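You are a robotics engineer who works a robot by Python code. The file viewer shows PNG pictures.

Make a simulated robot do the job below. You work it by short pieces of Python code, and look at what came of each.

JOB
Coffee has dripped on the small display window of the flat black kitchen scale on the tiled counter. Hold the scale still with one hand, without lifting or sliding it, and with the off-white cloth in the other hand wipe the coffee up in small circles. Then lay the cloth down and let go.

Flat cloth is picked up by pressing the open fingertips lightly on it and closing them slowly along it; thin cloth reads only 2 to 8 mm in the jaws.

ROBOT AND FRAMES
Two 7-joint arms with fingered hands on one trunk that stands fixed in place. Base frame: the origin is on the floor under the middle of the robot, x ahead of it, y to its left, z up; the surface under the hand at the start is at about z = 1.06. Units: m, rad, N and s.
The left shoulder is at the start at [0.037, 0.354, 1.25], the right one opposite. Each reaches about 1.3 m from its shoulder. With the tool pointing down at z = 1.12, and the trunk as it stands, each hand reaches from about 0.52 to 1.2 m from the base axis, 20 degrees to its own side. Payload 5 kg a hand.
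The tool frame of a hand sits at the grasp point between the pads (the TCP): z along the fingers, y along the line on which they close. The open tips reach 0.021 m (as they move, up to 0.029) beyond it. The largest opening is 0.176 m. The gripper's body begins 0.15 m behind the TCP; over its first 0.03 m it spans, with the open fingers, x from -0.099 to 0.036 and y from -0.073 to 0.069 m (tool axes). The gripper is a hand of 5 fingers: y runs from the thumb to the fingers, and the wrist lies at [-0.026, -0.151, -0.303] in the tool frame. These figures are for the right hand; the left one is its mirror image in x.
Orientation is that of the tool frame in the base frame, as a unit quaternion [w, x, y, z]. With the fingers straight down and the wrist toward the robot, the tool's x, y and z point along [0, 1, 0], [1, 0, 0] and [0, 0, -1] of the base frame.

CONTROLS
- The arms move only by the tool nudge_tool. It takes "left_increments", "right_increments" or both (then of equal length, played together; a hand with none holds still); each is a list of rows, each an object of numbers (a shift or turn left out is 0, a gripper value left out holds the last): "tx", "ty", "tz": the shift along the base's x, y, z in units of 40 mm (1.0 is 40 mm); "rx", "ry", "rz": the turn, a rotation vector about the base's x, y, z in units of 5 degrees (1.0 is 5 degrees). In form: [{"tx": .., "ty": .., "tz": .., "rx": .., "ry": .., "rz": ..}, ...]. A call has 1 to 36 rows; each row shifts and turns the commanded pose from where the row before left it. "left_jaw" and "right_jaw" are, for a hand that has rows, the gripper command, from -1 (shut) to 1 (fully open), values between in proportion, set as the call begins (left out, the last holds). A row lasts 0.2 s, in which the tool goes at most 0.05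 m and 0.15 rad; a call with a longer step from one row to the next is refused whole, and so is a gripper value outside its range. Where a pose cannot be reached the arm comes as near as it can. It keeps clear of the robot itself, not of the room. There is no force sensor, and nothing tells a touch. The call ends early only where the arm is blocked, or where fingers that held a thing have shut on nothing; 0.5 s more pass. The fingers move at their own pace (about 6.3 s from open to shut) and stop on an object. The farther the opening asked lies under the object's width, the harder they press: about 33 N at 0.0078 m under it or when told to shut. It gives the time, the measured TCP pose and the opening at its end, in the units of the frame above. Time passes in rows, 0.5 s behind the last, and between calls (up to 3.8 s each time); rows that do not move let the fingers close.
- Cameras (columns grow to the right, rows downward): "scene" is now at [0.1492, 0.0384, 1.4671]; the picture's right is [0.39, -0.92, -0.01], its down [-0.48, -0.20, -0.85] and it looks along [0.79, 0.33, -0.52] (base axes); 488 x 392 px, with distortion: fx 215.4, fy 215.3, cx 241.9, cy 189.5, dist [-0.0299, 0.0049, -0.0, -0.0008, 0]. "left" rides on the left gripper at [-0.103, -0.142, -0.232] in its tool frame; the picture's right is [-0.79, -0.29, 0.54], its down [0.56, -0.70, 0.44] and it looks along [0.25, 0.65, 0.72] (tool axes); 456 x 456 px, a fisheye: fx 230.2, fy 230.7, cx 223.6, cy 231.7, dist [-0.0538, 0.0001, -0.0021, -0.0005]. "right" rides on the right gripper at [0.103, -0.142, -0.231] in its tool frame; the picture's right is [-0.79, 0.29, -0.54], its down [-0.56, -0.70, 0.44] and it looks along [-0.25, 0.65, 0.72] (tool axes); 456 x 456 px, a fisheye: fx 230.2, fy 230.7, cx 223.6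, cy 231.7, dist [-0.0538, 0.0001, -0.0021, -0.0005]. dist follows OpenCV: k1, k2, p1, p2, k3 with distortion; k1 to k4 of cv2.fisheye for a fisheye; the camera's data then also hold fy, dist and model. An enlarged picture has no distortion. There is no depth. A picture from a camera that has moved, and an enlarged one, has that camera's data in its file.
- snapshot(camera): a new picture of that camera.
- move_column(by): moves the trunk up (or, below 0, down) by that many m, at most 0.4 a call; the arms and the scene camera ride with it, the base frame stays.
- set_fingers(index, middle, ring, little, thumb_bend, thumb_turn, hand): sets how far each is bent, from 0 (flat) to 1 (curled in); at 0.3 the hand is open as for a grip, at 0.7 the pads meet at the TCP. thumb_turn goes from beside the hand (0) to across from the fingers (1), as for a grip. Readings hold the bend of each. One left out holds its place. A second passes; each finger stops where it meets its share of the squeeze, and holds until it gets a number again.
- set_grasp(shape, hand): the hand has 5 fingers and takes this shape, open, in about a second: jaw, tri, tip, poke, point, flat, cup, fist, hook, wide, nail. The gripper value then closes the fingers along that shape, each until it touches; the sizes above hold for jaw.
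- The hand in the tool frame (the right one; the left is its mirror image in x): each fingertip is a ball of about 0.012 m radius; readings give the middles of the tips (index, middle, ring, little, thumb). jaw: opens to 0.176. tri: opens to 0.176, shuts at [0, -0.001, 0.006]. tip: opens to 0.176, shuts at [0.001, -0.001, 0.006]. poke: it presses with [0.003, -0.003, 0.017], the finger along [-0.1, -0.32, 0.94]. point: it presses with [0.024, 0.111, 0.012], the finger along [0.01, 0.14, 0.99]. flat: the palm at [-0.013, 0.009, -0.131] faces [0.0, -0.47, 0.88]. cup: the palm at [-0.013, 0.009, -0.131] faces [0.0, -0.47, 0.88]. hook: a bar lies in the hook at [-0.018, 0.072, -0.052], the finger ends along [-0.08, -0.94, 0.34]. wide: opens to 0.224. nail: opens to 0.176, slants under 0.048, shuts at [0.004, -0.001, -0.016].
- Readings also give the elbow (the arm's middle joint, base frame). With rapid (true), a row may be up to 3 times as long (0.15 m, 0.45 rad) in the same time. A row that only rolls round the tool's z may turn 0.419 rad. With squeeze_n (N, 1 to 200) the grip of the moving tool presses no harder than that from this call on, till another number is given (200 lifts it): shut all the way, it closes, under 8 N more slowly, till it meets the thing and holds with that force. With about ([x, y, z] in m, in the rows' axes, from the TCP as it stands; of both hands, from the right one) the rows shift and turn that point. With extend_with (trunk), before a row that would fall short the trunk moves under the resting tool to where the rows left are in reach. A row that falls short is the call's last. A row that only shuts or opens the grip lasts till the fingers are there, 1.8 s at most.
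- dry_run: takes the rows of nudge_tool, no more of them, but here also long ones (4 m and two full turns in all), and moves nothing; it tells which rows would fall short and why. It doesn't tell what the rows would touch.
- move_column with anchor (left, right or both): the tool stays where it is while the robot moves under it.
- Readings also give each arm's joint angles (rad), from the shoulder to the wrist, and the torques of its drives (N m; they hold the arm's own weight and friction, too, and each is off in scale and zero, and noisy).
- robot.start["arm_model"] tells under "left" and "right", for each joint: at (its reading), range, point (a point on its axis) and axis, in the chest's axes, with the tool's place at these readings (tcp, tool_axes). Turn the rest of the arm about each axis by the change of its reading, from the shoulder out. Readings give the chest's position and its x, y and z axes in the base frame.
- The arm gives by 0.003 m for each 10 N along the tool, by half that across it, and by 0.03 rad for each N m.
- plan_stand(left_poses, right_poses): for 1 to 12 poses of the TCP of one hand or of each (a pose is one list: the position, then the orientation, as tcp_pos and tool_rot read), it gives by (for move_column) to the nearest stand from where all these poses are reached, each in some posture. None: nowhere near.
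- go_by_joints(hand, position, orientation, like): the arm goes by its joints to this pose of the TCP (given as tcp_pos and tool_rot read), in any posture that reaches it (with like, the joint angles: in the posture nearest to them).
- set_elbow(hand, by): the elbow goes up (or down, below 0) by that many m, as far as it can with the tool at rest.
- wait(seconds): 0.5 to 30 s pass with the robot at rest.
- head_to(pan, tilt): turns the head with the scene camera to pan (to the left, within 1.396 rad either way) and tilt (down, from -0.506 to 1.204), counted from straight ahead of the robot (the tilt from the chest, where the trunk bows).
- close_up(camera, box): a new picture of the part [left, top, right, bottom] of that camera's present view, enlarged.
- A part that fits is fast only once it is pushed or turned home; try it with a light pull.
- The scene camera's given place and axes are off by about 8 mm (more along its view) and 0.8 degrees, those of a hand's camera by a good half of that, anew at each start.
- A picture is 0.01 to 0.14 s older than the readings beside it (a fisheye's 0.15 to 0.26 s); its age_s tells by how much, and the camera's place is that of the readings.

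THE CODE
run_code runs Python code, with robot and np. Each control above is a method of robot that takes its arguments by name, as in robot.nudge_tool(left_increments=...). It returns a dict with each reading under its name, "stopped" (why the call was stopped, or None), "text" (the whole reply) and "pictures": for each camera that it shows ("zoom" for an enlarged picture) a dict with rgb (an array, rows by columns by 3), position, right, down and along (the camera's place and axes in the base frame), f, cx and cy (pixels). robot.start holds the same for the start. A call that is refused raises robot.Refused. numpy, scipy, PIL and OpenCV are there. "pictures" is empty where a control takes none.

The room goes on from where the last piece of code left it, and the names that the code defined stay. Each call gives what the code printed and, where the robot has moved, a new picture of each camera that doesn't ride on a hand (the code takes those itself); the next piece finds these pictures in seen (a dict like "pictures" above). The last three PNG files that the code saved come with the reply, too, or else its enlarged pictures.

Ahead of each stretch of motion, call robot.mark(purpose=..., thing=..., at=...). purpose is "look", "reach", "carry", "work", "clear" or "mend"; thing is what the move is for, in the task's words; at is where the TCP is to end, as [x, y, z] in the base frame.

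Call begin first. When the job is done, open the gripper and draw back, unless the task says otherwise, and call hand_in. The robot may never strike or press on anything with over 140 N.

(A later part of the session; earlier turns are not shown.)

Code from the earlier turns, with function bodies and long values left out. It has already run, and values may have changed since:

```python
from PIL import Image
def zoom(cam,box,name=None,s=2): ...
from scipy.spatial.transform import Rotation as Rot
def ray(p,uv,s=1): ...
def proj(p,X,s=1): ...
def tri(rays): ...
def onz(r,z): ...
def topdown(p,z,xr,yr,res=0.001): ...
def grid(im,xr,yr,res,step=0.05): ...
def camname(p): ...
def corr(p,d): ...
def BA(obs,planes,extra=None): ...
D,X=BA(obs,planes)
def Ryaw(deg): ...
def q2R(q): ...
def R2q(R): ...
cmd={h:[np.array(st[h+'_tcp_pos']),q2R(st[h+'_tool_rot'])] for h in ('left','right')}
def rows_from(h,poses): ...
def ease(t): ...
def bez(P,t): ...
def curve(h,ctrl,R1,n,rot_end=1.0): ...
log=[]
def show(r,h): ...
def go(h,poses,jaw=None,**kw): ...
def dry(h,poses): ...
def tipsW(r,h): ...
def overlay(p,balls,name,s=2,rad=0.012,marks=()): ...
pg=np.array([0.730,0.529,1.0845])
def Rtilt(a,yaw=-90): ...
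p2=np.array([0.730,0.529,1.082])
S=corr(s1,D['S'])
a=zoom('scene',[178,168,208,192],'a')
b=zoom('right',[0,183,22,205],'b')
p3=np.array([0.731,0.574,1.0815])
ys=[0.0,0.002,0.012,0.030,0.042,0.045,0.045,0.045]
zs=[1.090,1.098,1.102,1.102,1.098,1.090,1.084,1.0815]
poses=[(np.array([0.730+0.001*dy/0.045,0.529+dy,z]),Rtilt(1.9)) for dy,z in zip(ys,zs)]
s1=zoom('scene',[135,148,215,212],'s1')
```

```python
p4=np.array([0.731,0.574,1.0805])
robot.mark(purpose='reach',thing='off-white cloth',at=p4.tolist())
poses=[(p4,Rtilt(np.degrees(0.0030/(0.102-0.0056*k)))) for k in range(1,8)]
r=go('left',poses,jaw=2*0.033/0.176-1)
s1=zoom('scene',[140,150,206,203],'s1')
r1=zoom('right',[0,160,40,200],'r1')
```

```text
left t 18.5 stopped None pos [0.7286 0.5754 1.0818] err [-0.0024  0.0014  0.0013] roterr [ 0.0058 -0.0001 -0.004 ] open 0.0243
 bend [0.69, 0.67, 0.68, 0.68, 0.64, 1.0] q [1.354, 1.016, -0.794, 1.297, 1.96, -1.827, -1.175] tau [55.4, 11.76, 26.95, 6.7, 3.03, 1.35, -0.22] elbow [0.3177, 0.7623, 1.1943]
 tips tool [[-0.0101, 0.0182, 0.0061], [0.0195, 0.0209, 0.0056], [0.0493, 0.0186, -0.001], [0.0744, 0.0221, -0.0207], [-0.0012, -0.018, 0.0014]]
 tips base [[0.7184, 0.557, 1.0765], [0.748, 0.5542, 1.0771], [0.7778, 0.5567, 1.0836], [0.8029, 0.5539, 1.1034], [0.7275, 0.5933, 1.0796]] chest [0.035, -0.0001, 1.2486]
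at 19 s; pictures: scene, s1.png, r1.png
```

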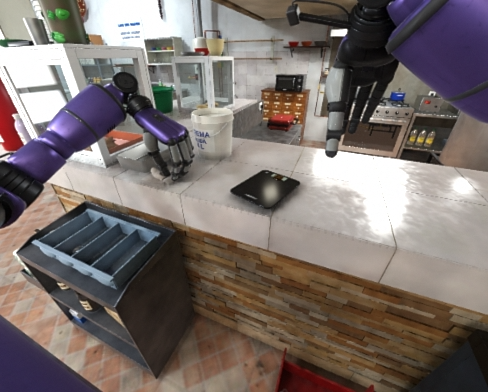

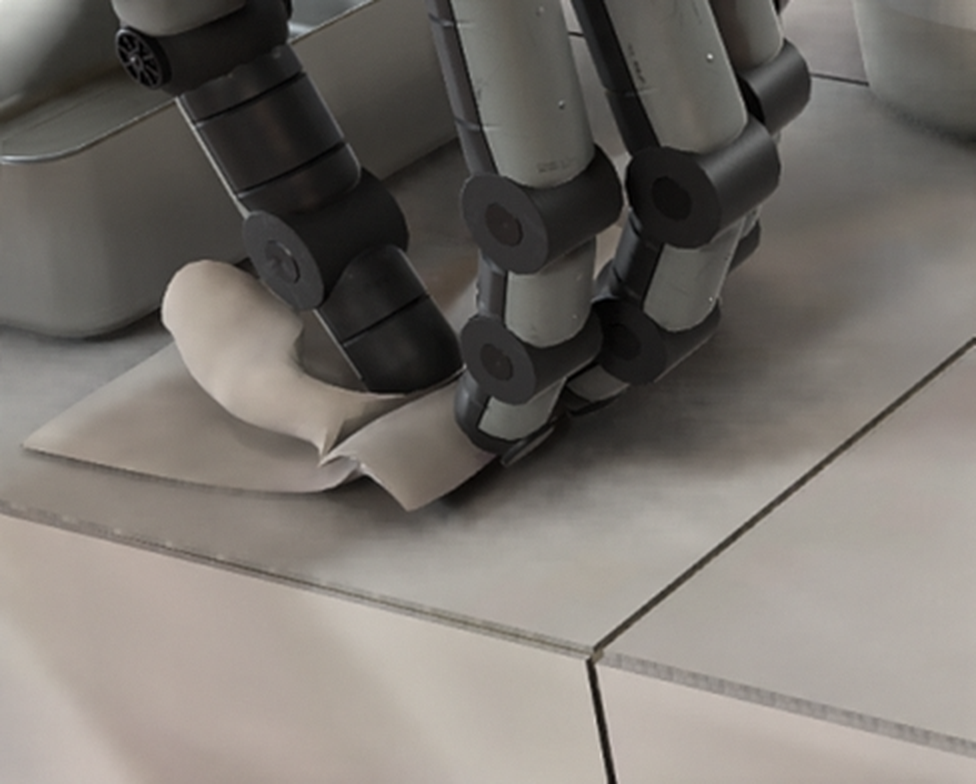

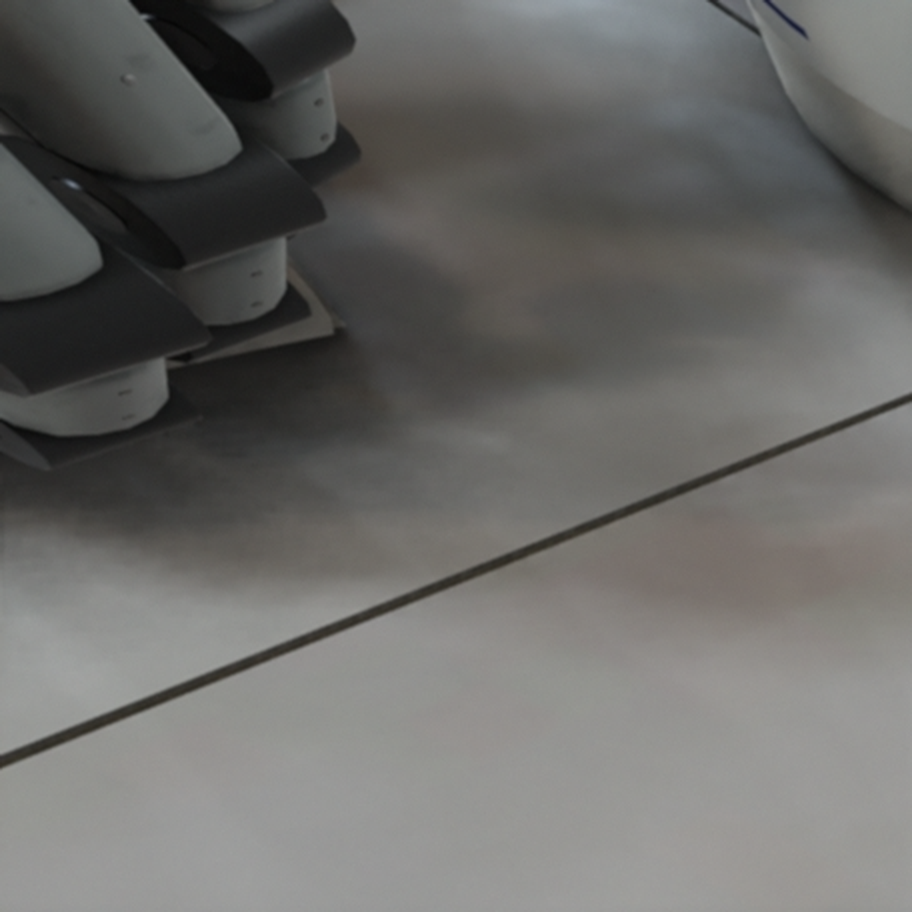

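```python
r=go('left',[(p4,Rtilt(3.3))]*7,jaw=-1)
s1=zoom('scene',[140,150,206,203],'s1')
r1=zoom('right',[0,160,40,200],'r1')
```

```text
left t 20.9 stopped None pos [0.7293 0.5737 1.0861] err [-0.0017 -0.0003  0.0056] roterr [-0.0024 -0.0002 -0.008 ] open 0.0052
 bend [0.69, 0.69, 0.71, 0.71, 0.68, 1.0] q [1.356, 1.012, -0.789, 1.285, 1.97, -1.831, -1.18] tau [50.71, 12.57, 22.01, 5.74, 2.11, 0.29, -0.13] elbow [0.3184, 0.7637, 1.1965]
 tips tool [[-0.0109, 0.0142, 0.0073], [0.0185, 0.0138, 0.0071], [0.0485, 0.0079, 0.0006], [0.0742, 0.0129, -0.0208], [-0.0012, -0.0133, 0.0026]]
 tips base [[0.7183, 0.5592, 1.0797], [0.7477, 0.5594, 1.0798], [0.7777, 0.5654, 1.086], [0.8034, 0.5615, 1.1077], [0.7282, 0.5868, 1.0827]] chest [0.0346, -0.0006, 1.2487]
at 21 s; pictures: scene, s1.png, r1.png
```

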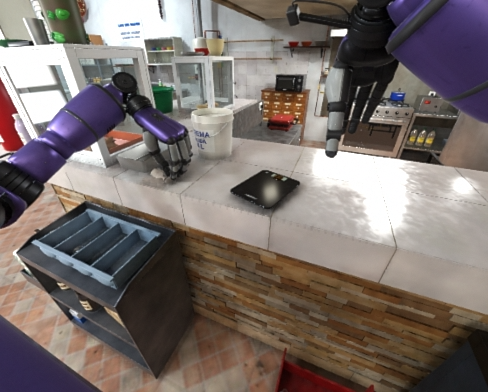

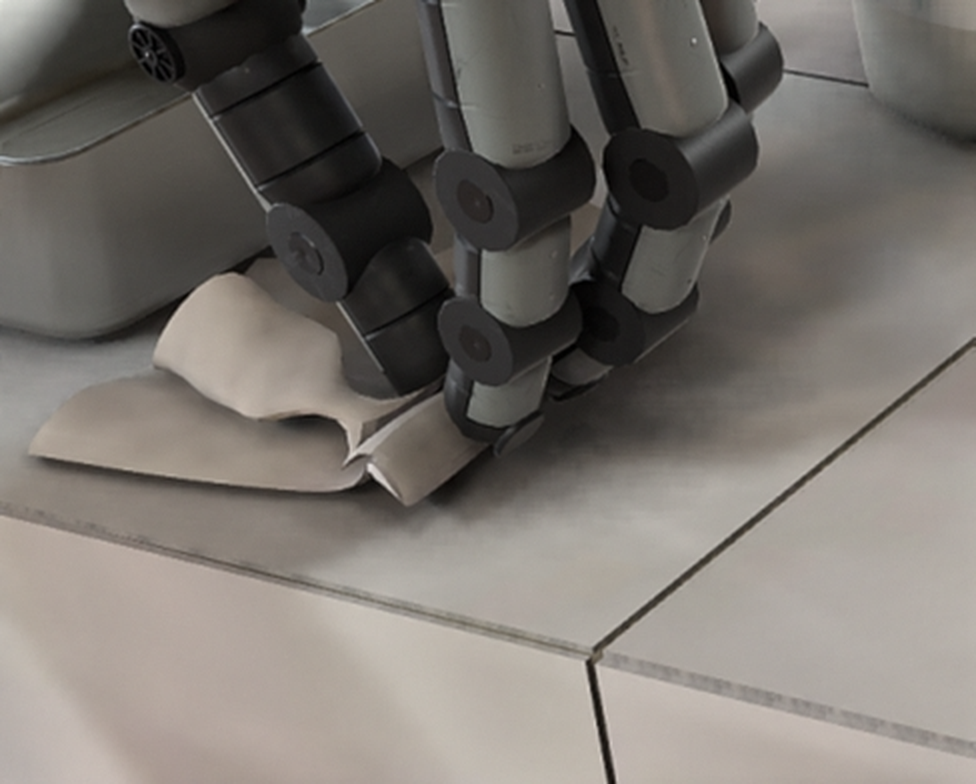

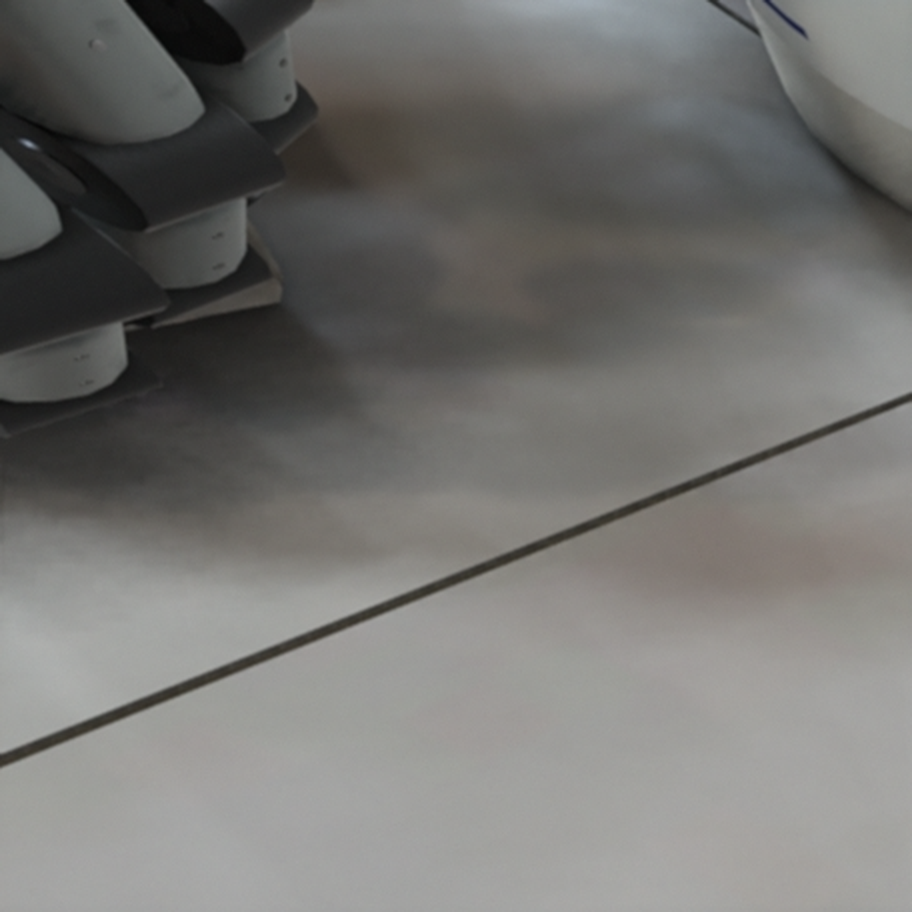

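```python
p5=np.array([0.775,0.44,1.235])
robot.mark(purpose='carry',thing='off-white cloth',at=p5.tolist())
r=go('left',curve('left',[[0.731,0.574,1.17],[0.745,0.53,1.23],p5],Rtilt(3.3),12))
s1=zoom('scene',[155,100,265,188],'s1')
r1=zoom('right',[0,100,90,190],'r1')
L1=robot.snapshot(camera='left')['pictures']['left']
Image.fromarray(L1['rgb']).resize((912,912),Image.LANCZOS).save('L1.png')
```

```text
left t 23.8 stopped None pos [0.7743 0.4403 1.2341] err [-0.0007  0.0003 -0.0009] roterr [ 0.0036  0.0018 -0.0061] open 0.0038
 bend [0.69, 0.7, 0.71, 0.71, 0.69, 1.0] q [1.646, 0.789, -0.887, 1.19, 1.972, -1.869, -0.948] tau [65.0, 2.43, 26.22, 5.06, 3.3, 2.69, 0.03] elbow [0.4098, 0.6911, 1.2753]
 tips tool [[-0.0116, 0.014, 0.0088], [0.0188, 0.0135, 0.0069], [0.0482, 0.0065, -0.0002], [0.0736, 0.01, -0.0209], [-0.0008, -0.0116, 0.0037]]
 tips base [[0.7626, 0.4259, 1.2261], [0.793, 0.4263, 1.2279], [0.8225, 0.4335, 1.2346], [0.8479, 0.431, 1.2554], [0.7736, 0.4517, 1.2298]] chest [0.0351, -0.0002, 1.2488]
at 24 s; pictures: scene, s1.png, r1.png, L1.png
```

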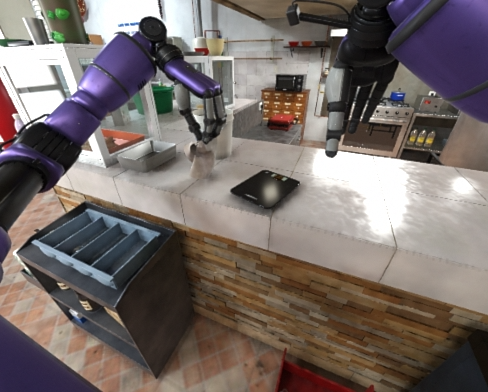

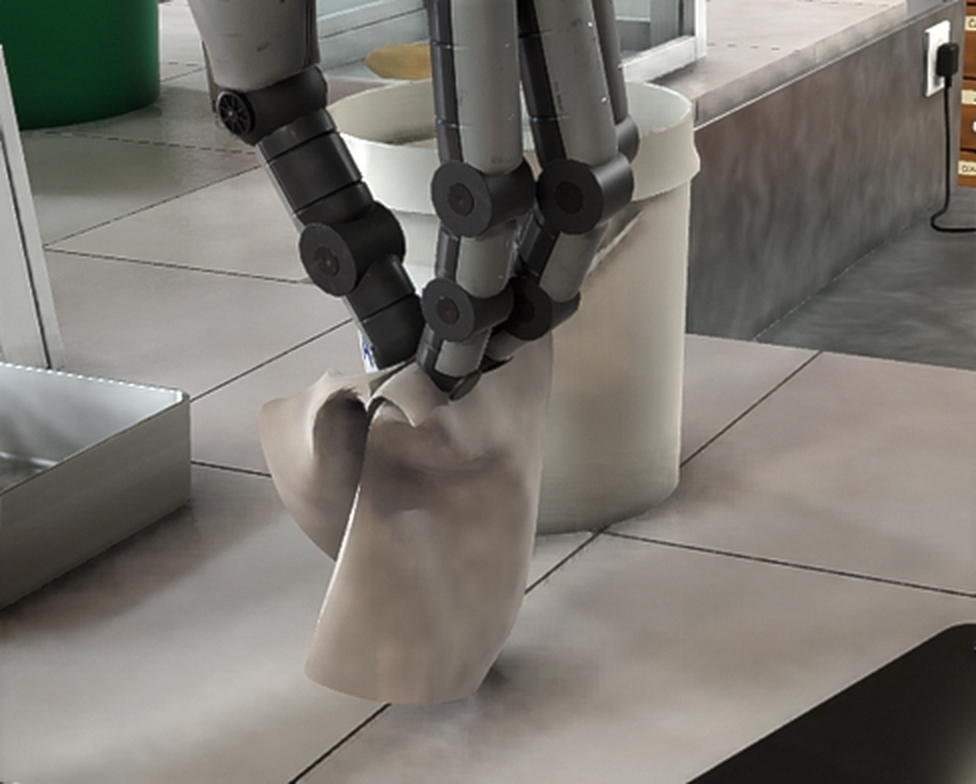

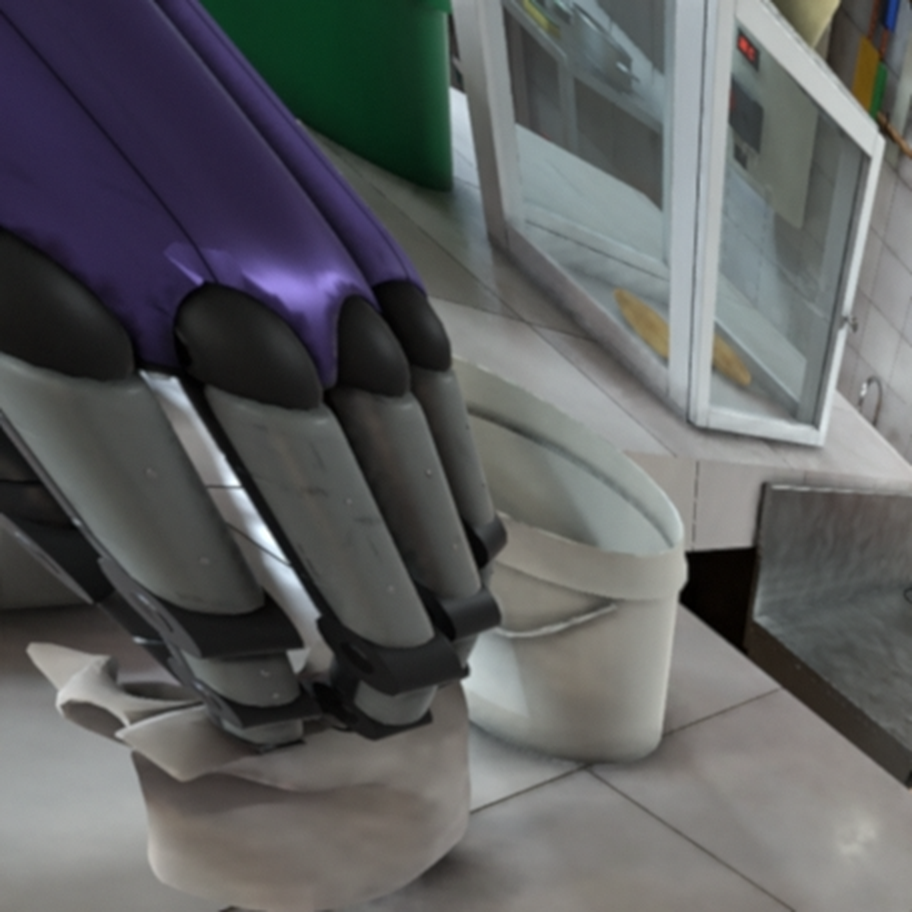

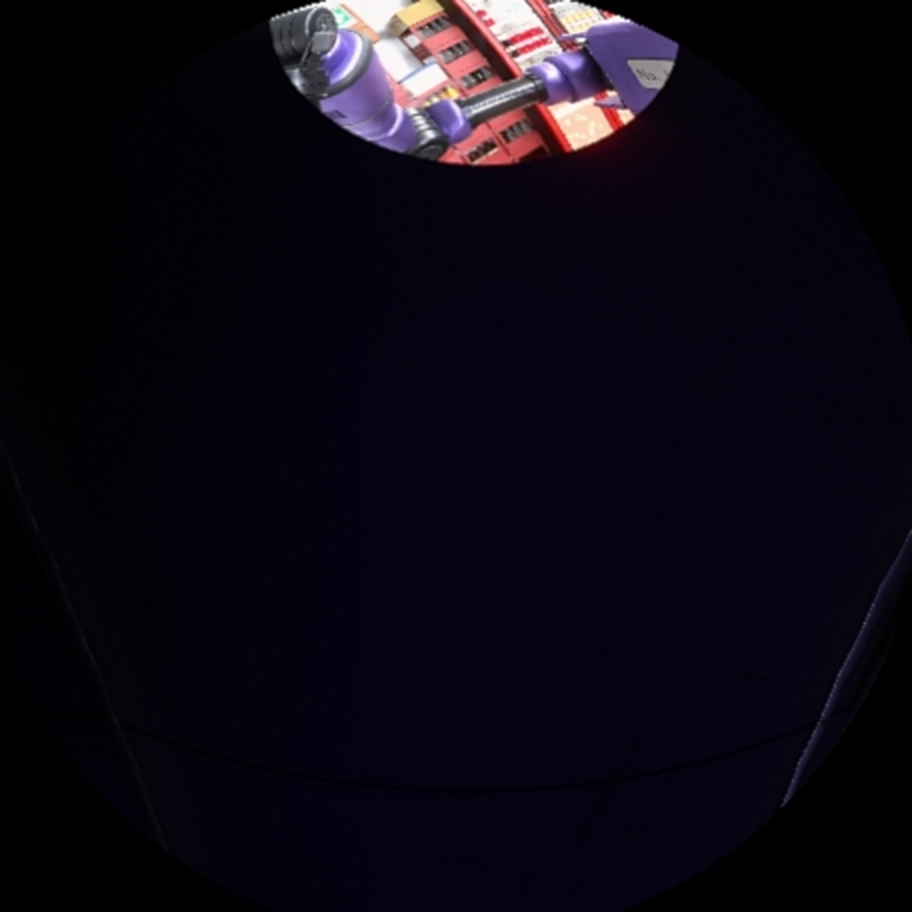

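```python
r2=zoom('right',[0,130,70,240],'r2')
S=corr(s1,D['S']);Rr=corr(r1,D['R'])
print('near bottom corner',tri([ray(S,(306,675),2),ray(Rr,(150,862),2)]))
print('spine corner',tri([ray(S,(413,425),2),ray(Rr,(184,781),2)]))
print('left wing',tri([ray(S,(262,408),2),ray(Rr,(29,646),2)]))
robot.mark(purpose='reach',thing='flat black kitchen scale',at=[0.655,0.03,1.06])
r=robot.set_grasp(shape='flat',hand='right'); log.append(r); show(r,'right')
s3=zoom('scene',[270,0,440,136],'s3')
R1=robot.snapshot(camera='right')['pictures']['right']
Image.fromarray(R1['rgb']).resize((912,912),Image.LANCZOS).save('R1.png')
```

```text
near bottom corner (array([0.7175, 0.4851, 1.1044]), [np.float64(0.004412016320716103), np.float64(0.00441201632071612)])
spine corner (array([0.727 , 0.4223, 1.2156]), [np.float64(0.0006981213552530267), np.float64(0.0006981213552532446)])
left wing (array([0.7495, 0.509 , 1.2042]), [np.float64(0.0015613544922180977), np.float64(0.0015613544922180279)])
right t 25.3 stopped None pos [0.7641 0.024  1.2842] err [-0.0003 -0.003  -0.0006] roterr [-0.0028 -0.0028 -0.0028] open 0.0
 bend [0.02, 0.02, 0.04, 0.05, 0.31, 0.07] q [1.724, 0.075, -0.927, 1.534, 0.892, -2.04, 1.1] tau [66.31, -9.12, 28.4, 4.52, -4.35, 2.78, 0.67] elbow [0.5326, -0.363, 1.3132]
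 tips tool [[0.0199, 0.1619, -0.0348], [-0.0196, 0.1824, -0.0298], [-0.0561, 0.1627, -0.0329], [-0.0923, 0.1256, -0.0551], [0.0812, 0.0943, -0.0799]]
 tips base [[0.926, 0.043, 1.3195], [0.9463, 0.0034, 1.3145], [0.9264, -0.033, 1.3176], [0.889, -0.069, 1.3397], [0.8586, 0.1047, 1.3644]] chest [0.0352, -0.0002, 1.2488]
at 25 s; pictures: scene, r2.png, s3.png, R1.png
```

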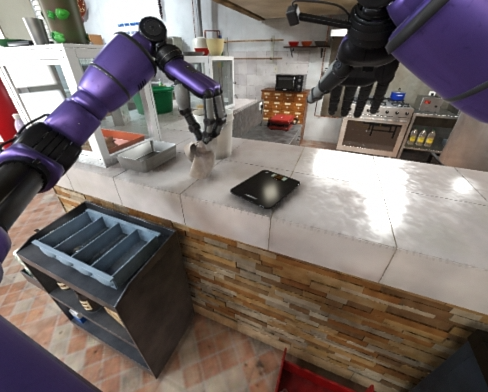

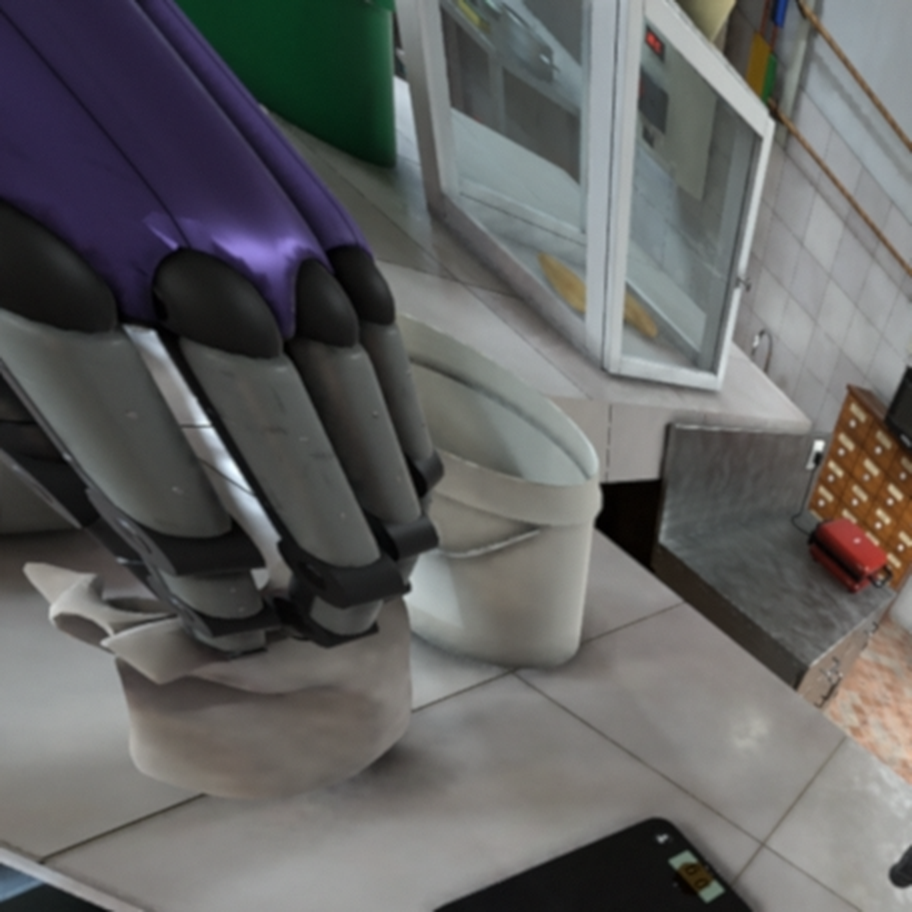

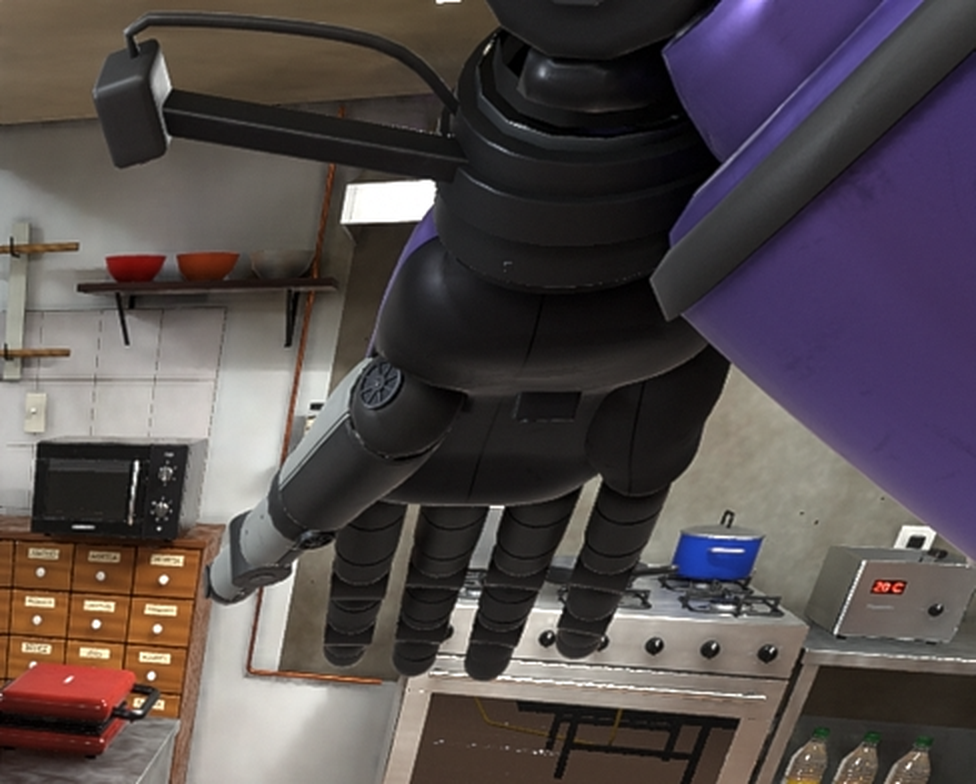

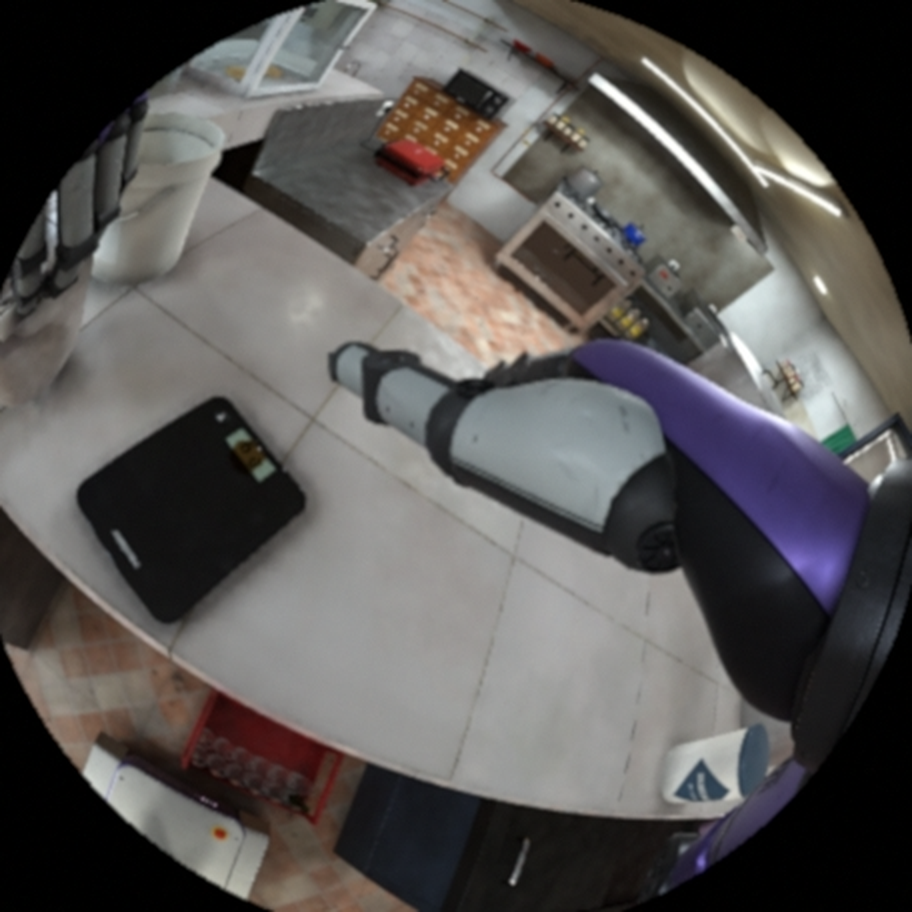

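```python
ft=np.array(r['right_fingertips'])
n=np.cross(ft[0]-ft[1],ft[2]-ft[1]); n/=np.linalg.norm(n); n*=np.sign(n[2]); print(n)
ax=np.cross(n,[0,0,1]); Rl=Rot.from_rotvec(ax/np.linalg.norm(ax)*np.arccos(n[2])*0.88)
Rh=Ryaw(55)*Rl
mid=ft[1]
def tip_curve(h,off,ctrl,R1,n,rot_end=1.0):
    p,R=cmd[h]; rv=(R1*R.inv()).as_rotvec(); t0=p+R.apply(off); out=[]
    for i in range(1,n+1):
        Ri=Rot.from_rotvec(rv*ease(i/n/rot_end))*R
        out.append((bez([t0]+list(ctrl),ease(i/n))-Ri.apply(off),Ri))
    return out
tm=np.array([0.745,0.222,1.097])
pathR=tip_curve('right',mid,[[0.80,0.19,1.26],[0.745,0.222,1.17],tm],Rh,15,0.85)
pathR+=[(tm+[0,0,-dz]-Rh.apply(mid),Rh) for dz in (0.003,0.006)]
print(pathR[-1][0],(pathR[-1][0]+Rh.apply(ft)), pathR[-1][0]+Rh.apply([-0.026,-0.151,-0.303]))
dry('right',pathR)
```

```text
[ 0.0224 -0.1959  0.9804]
[0.6296 0.0898 1.0298] [[0.7006 0.2275 1.0916]
 [0.745  0.222  1.091 ]
 [0.7634 0.1847 1.0914]
 [0.7695 0.131  1.1075]
 [0.6071 0.2023 1.1231]] [ 0.5309 -0.0865  1.3026]
every row is in reach
right fingertips at the last pose, as now bent (base frame): [[0.698, 0.227, 1.093], [0.742, 0.221, 1.092], [0.761, 0.184, 1.093], [0.768, 0.13, 1.109], [0.606, 0.2, 1.124]]
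at 25 s; pictures: scene
```

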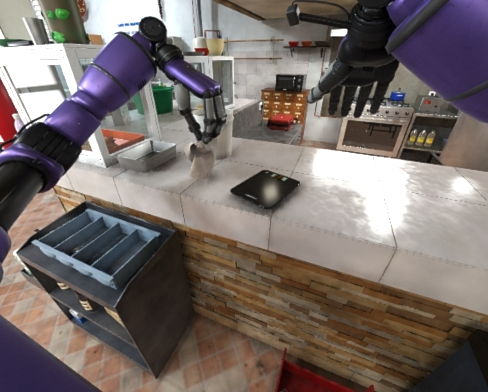

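```python
robot.mark(purpose='reach',thing='flat black kitchen scale',at=pathR[-1][0].tolist())
r=go('right',pathR); show(r,'left')
s1=zoom('scene',[215,150,315,230],'s1')
R1=robot.snapshot(camera='right')['pictures']['right']
Image.fromarray(R1['rgb']).resize((912,912),Image.LANCZOS).save('R1.png')
```

```text
right t 29.8 stopped None pos [0.6275 0.0901 1.0311] err [-0.0021  0.0003  0.0013] roterr [-0.0014 -0.0068 -0.0014] open 0.0
 bend [0.0, 0.0, 0.0, 0.0, 0.7, 0.0] q [1.494, 0.438, -1.286, 2.093, 1.023, -1.192, 0.698] tau [57.05, -12.1, 37.19, 2.25, -3.75, 5.23, 0.62] elbow [0.5011, -0.5338, 1.1958]
 tips tool [[0.0216, 0.1675, -0.0432], [-0.0188, 0.1862, -0.0342], [-0.0566, 0.17, -0.0416], [-0.0961, 0.1333, -0.0623], [0.0707, 0.0994, -0.0821]]
 tips base [[0.699, 0.2322, 1.1024], [0.7436, 0.2252, 1.0979], [0.7645, 0.1894, 1.1033], [0.7735, 0.1343, 1.1183], [0.6157, 0.2005, 1.1275]] chest [0.0344, -0.0002, 1.2504]
left t 29.8 stopped None pos [0.7742 0.4406 1.2337] err [-0.0008  0.0006 -0.0013] roterr [ 0.0016 -0.0002 -0.006 ] open 0.0038
 bend [0.69, 0.7, 0.71, 0.71, 0.69, 1.0] q [1.641, 0.791, -0.885, 1.192, 1.974, -1.866, -0.949] tau [65.08, 1.66, 25.9, 6.33, 3.47, 2.41, 0.03] elbow [0.4098, 0.6884, 1.2724]
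 tips tool [[-0.0116, 0.014, 0.0088], [0.0188, 0.0135, 0.0069], [0.0482, 0.0065, -0.0002], [0.0736, 0.01, -0.0209], [-0.0008, -0.0116, 0.0037]]
 tips base [[0.7625, 0.4262, 1.2257], [0.7929, 0.4266, 1.2276], [0.8224, 0.4338, 1.2343], [0.8477, 0.4313, 1.2551], [0.7735, 0.452, 1.2294]] chest [0.0344, -0.0002, 1.2504]
at 30 s; pictures: scene, s1.png, R1.png
```

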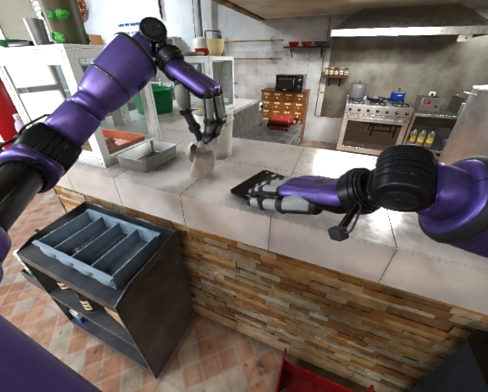

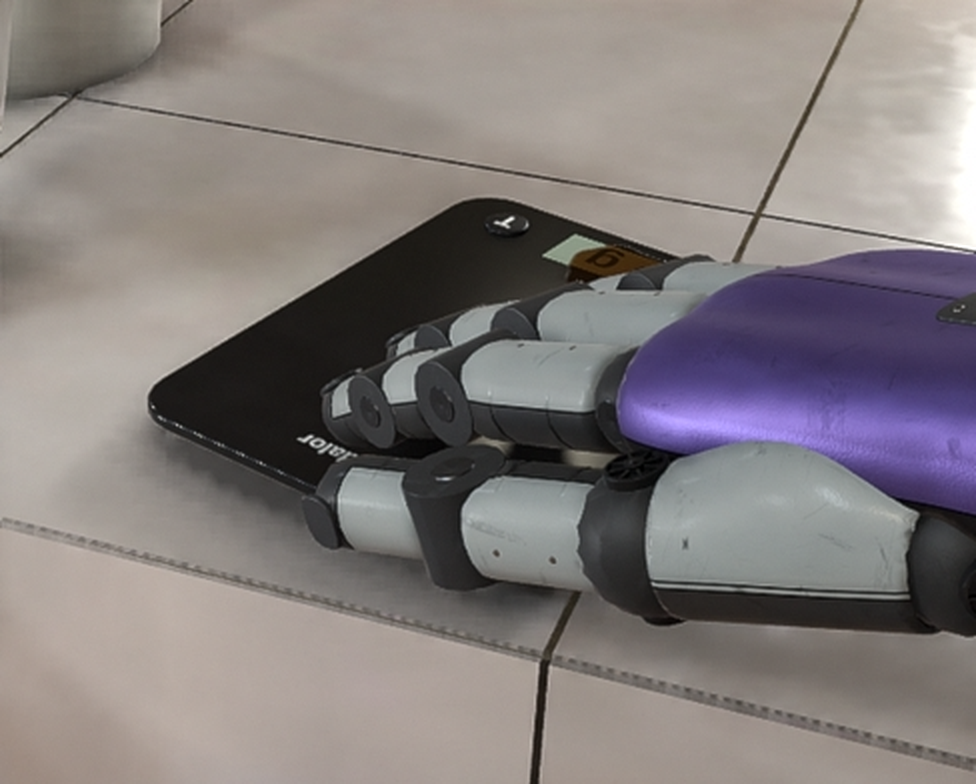

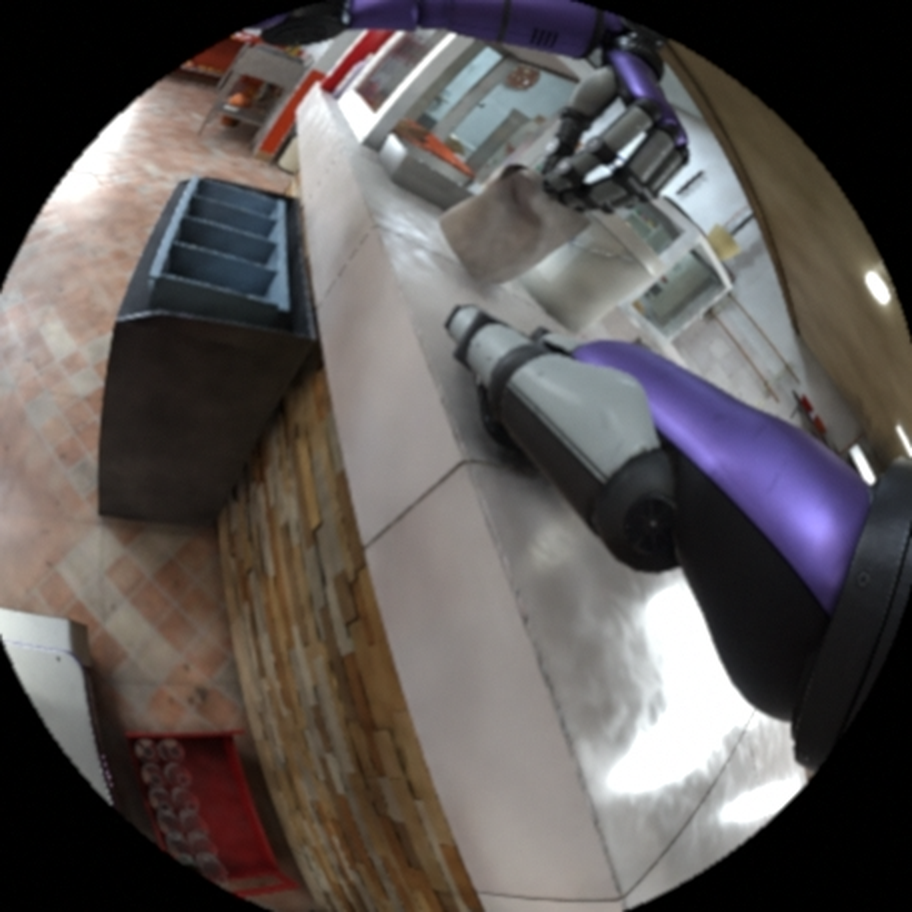

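```python
ft=np.array(r['right_fingertips']); mid=ft[1]
n=np.cross(ft[0]-ft[1],ft[2]-ft[1]); n/=np.linalg.norm(n); n*=np.sign(n[2]); print(n)
ax=np.cross(n,[0,0,1]); Rl=Rot.from_rotvec(ax/np.linalg.norm(ax)*np.radians(22))
Rh=Ryaw(55)*Rl
t0=cmd['right'][0]+cmd['right'][1].apply(mid); print(t0)
tm=np.array([t0[0],t0[1],1.0955])
pathR=tip_curve('right',mid,[tm],Rh,5)
pathR+=[(tm+[0,0,-dz]-Rh.apply(mid),Rh) for dz in (0.003,0.006,0.008)]
print(pathR[-1][0],(pathR[-1][0]+Rh.apply(ft)), pathR[-1][0]+Rh.apply([-0.026,-0.151,-0.303]))
d=robot.dry_run(right_increments=rows_from('right',pathR)); print(d['text'])
if 'every row is in reach' in d['text']:
    robot.mark(purpose='work',thing='flat black kitchen scale',at=pathR[-1][0].tolist())
    r=go('right',pathR)
    s1=zoom('scene',[215,150,315,230],'s1')
    s2=zoom('scene',[255,160,305,200],'s2')
    r1=zoom('right',[190,50,340,200],'r1')
```

```text
[ 0.0049 -0.425   0.9052]
[0.746 0.225 1.096]
[0.6392 0.1047 0.986 ] [[0.701  0.2312 1.0887]
 [0.746  0.225  1.0875]
 [0.7667 0.1887 1.0885]
 [0.775  0.1318 1.0941]
 [0.6161 0.1958 1.099 ]] [ 0.5141 -0.1173  1.2104]
every row is in reach
right fingertips at the last pose, as now bent (base frame): [[0.7, 0.23, 1.089], [0.744, 0.224, 1.088], [0.765, 0.187, 1.09], [0.772, 0.13, 1.096], [0.613, 0.195, 1.099]]
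right t 31.7 stopped None pos [0.6378 0.1021 0.9871] err [-0.0014 -0.0026  0.0011] roterr [-0.0006 -0.0067 -0.0028] open 0.0
 bend [0.0, 0.0, 0.0, 0.0, 0.7, 0.0] q [1.311, 0.513, -1.3, 2.168, 0.717, -0.993, 0.752] tau [54.63, -12.72, 35.88, 9.33, -3.81, 5.43, 0.79] elbow [0.4667, -0.5644, 1.1133]
 tips tool [[0.0216, 0.1675, -0.0432], [-0.0194, 0.1864, -0.0353], [-0.0566, 0.17, -0.0416], [-0.0961, 0.1333, -0.0623], [0.0707, 0.0994, -0.0821]]
 tips base [[0.6993, 0.2285, 1.0901], [0.7446, 0.2216, 1.0904], [0.7649, 0.1858, 1.0904], [0.773, 0.1289, 1.0961], [0.6143, 0.1934, 1.0999]] chest [0.0344, -0.0002, 1.25]
at 32 s; pictures: scene, s1.png, s2.png, r1.png
```

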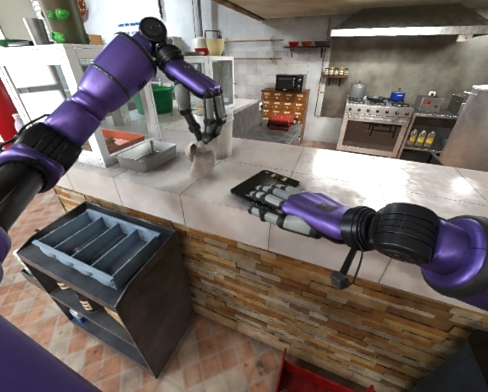

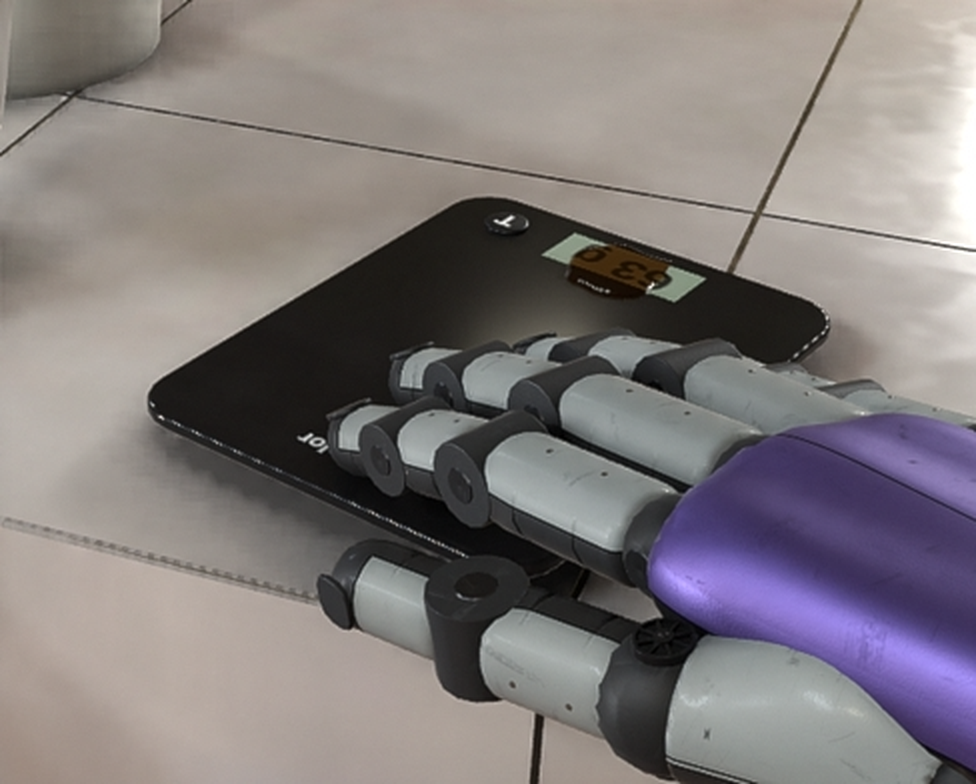

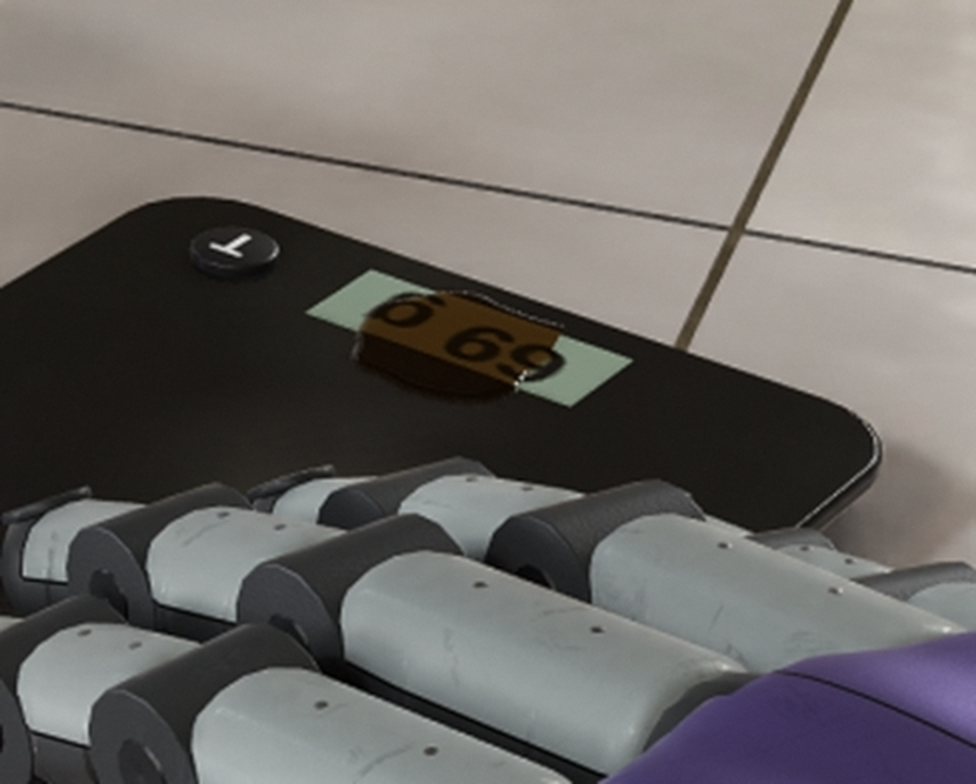

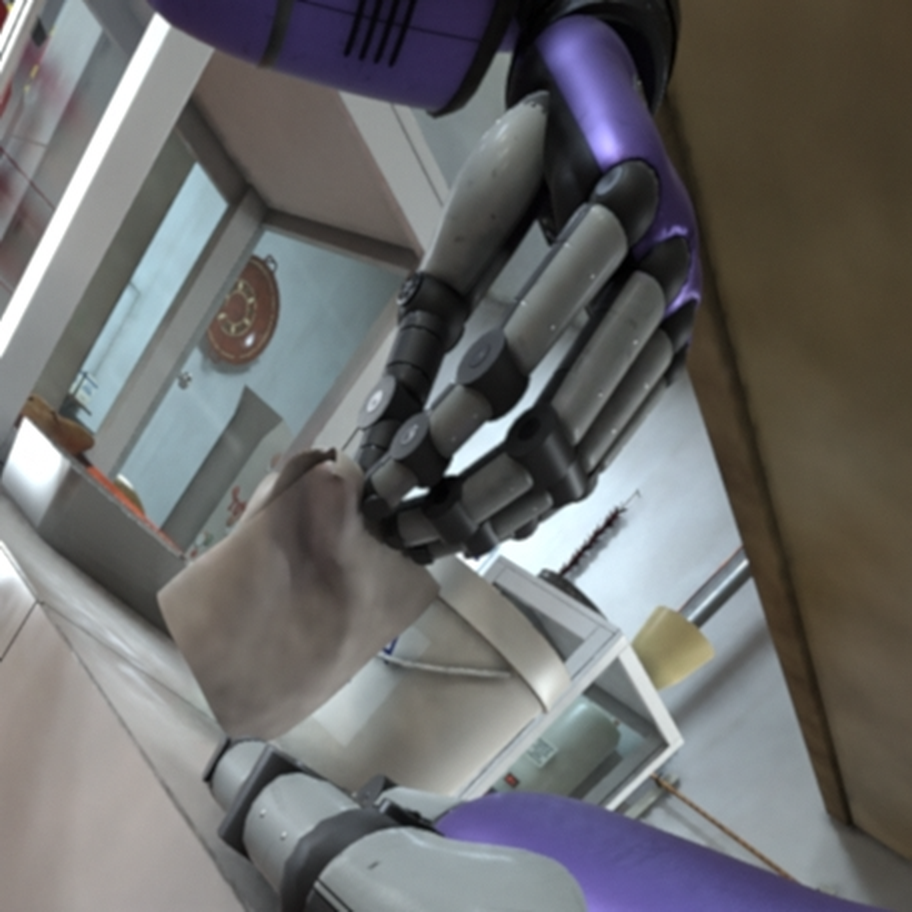

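```python
pR=cmd['right'][0].copy()
robot.mark(purpose='work',thing='flat black kitchen scale',at=(pR+[0,0,-0.006]).tolist())
r=go('right',[(pR+[0,0,-dz],Rh) for dz in (0.002,0.004,0.006)])
s1=zoom('scene',[215,150,315,230],'s1')
s2=zoom('scene',[255,160,305,200],'s2')
s3=zoom('scene',[165,110,255,182],'s3')
```

```text
right t 33.0 stopped None pos [0.6379 0.103  0.9841] err [-0.0013 -0.0017  0.0041] roterr [ 0.0101 -0.0146 -0.0022] open 0.0
 bend [0.0, 0.0, 0.0, 0.0, 0.7, 0.0] q [1.293, 0.517, -1.3, 2.173, 0.689, -0.983, 0.756] tau [51.15, -11.81, 32.58, 9.92, -3.08, 4.58, 0.71] elbow [0.4653, -0.5676, 1.105]
 tips tool [[0.0205, 0.1687, -0.0443], [-0.0194, 0.1864, -0.0353], [-0.0568, 0.1711, -0.0424], [-0.0961, 0.1333, -0.0623], [0.0707, 0.0994, -0.0821]]
 tips base [[0.6998, 0.2283, 1.0905], [0.7438, 0.2215, 1.0895], [0.7647, 0.1862, 1.0905], [0.7722, 0.1288, 1.0945], [0.6134, 0.1931, 1.0977]] chest [0.0344, -0.0002, 1.25]
at 33 s; pictures: scene, s1.png, s2.png, s3.png
```

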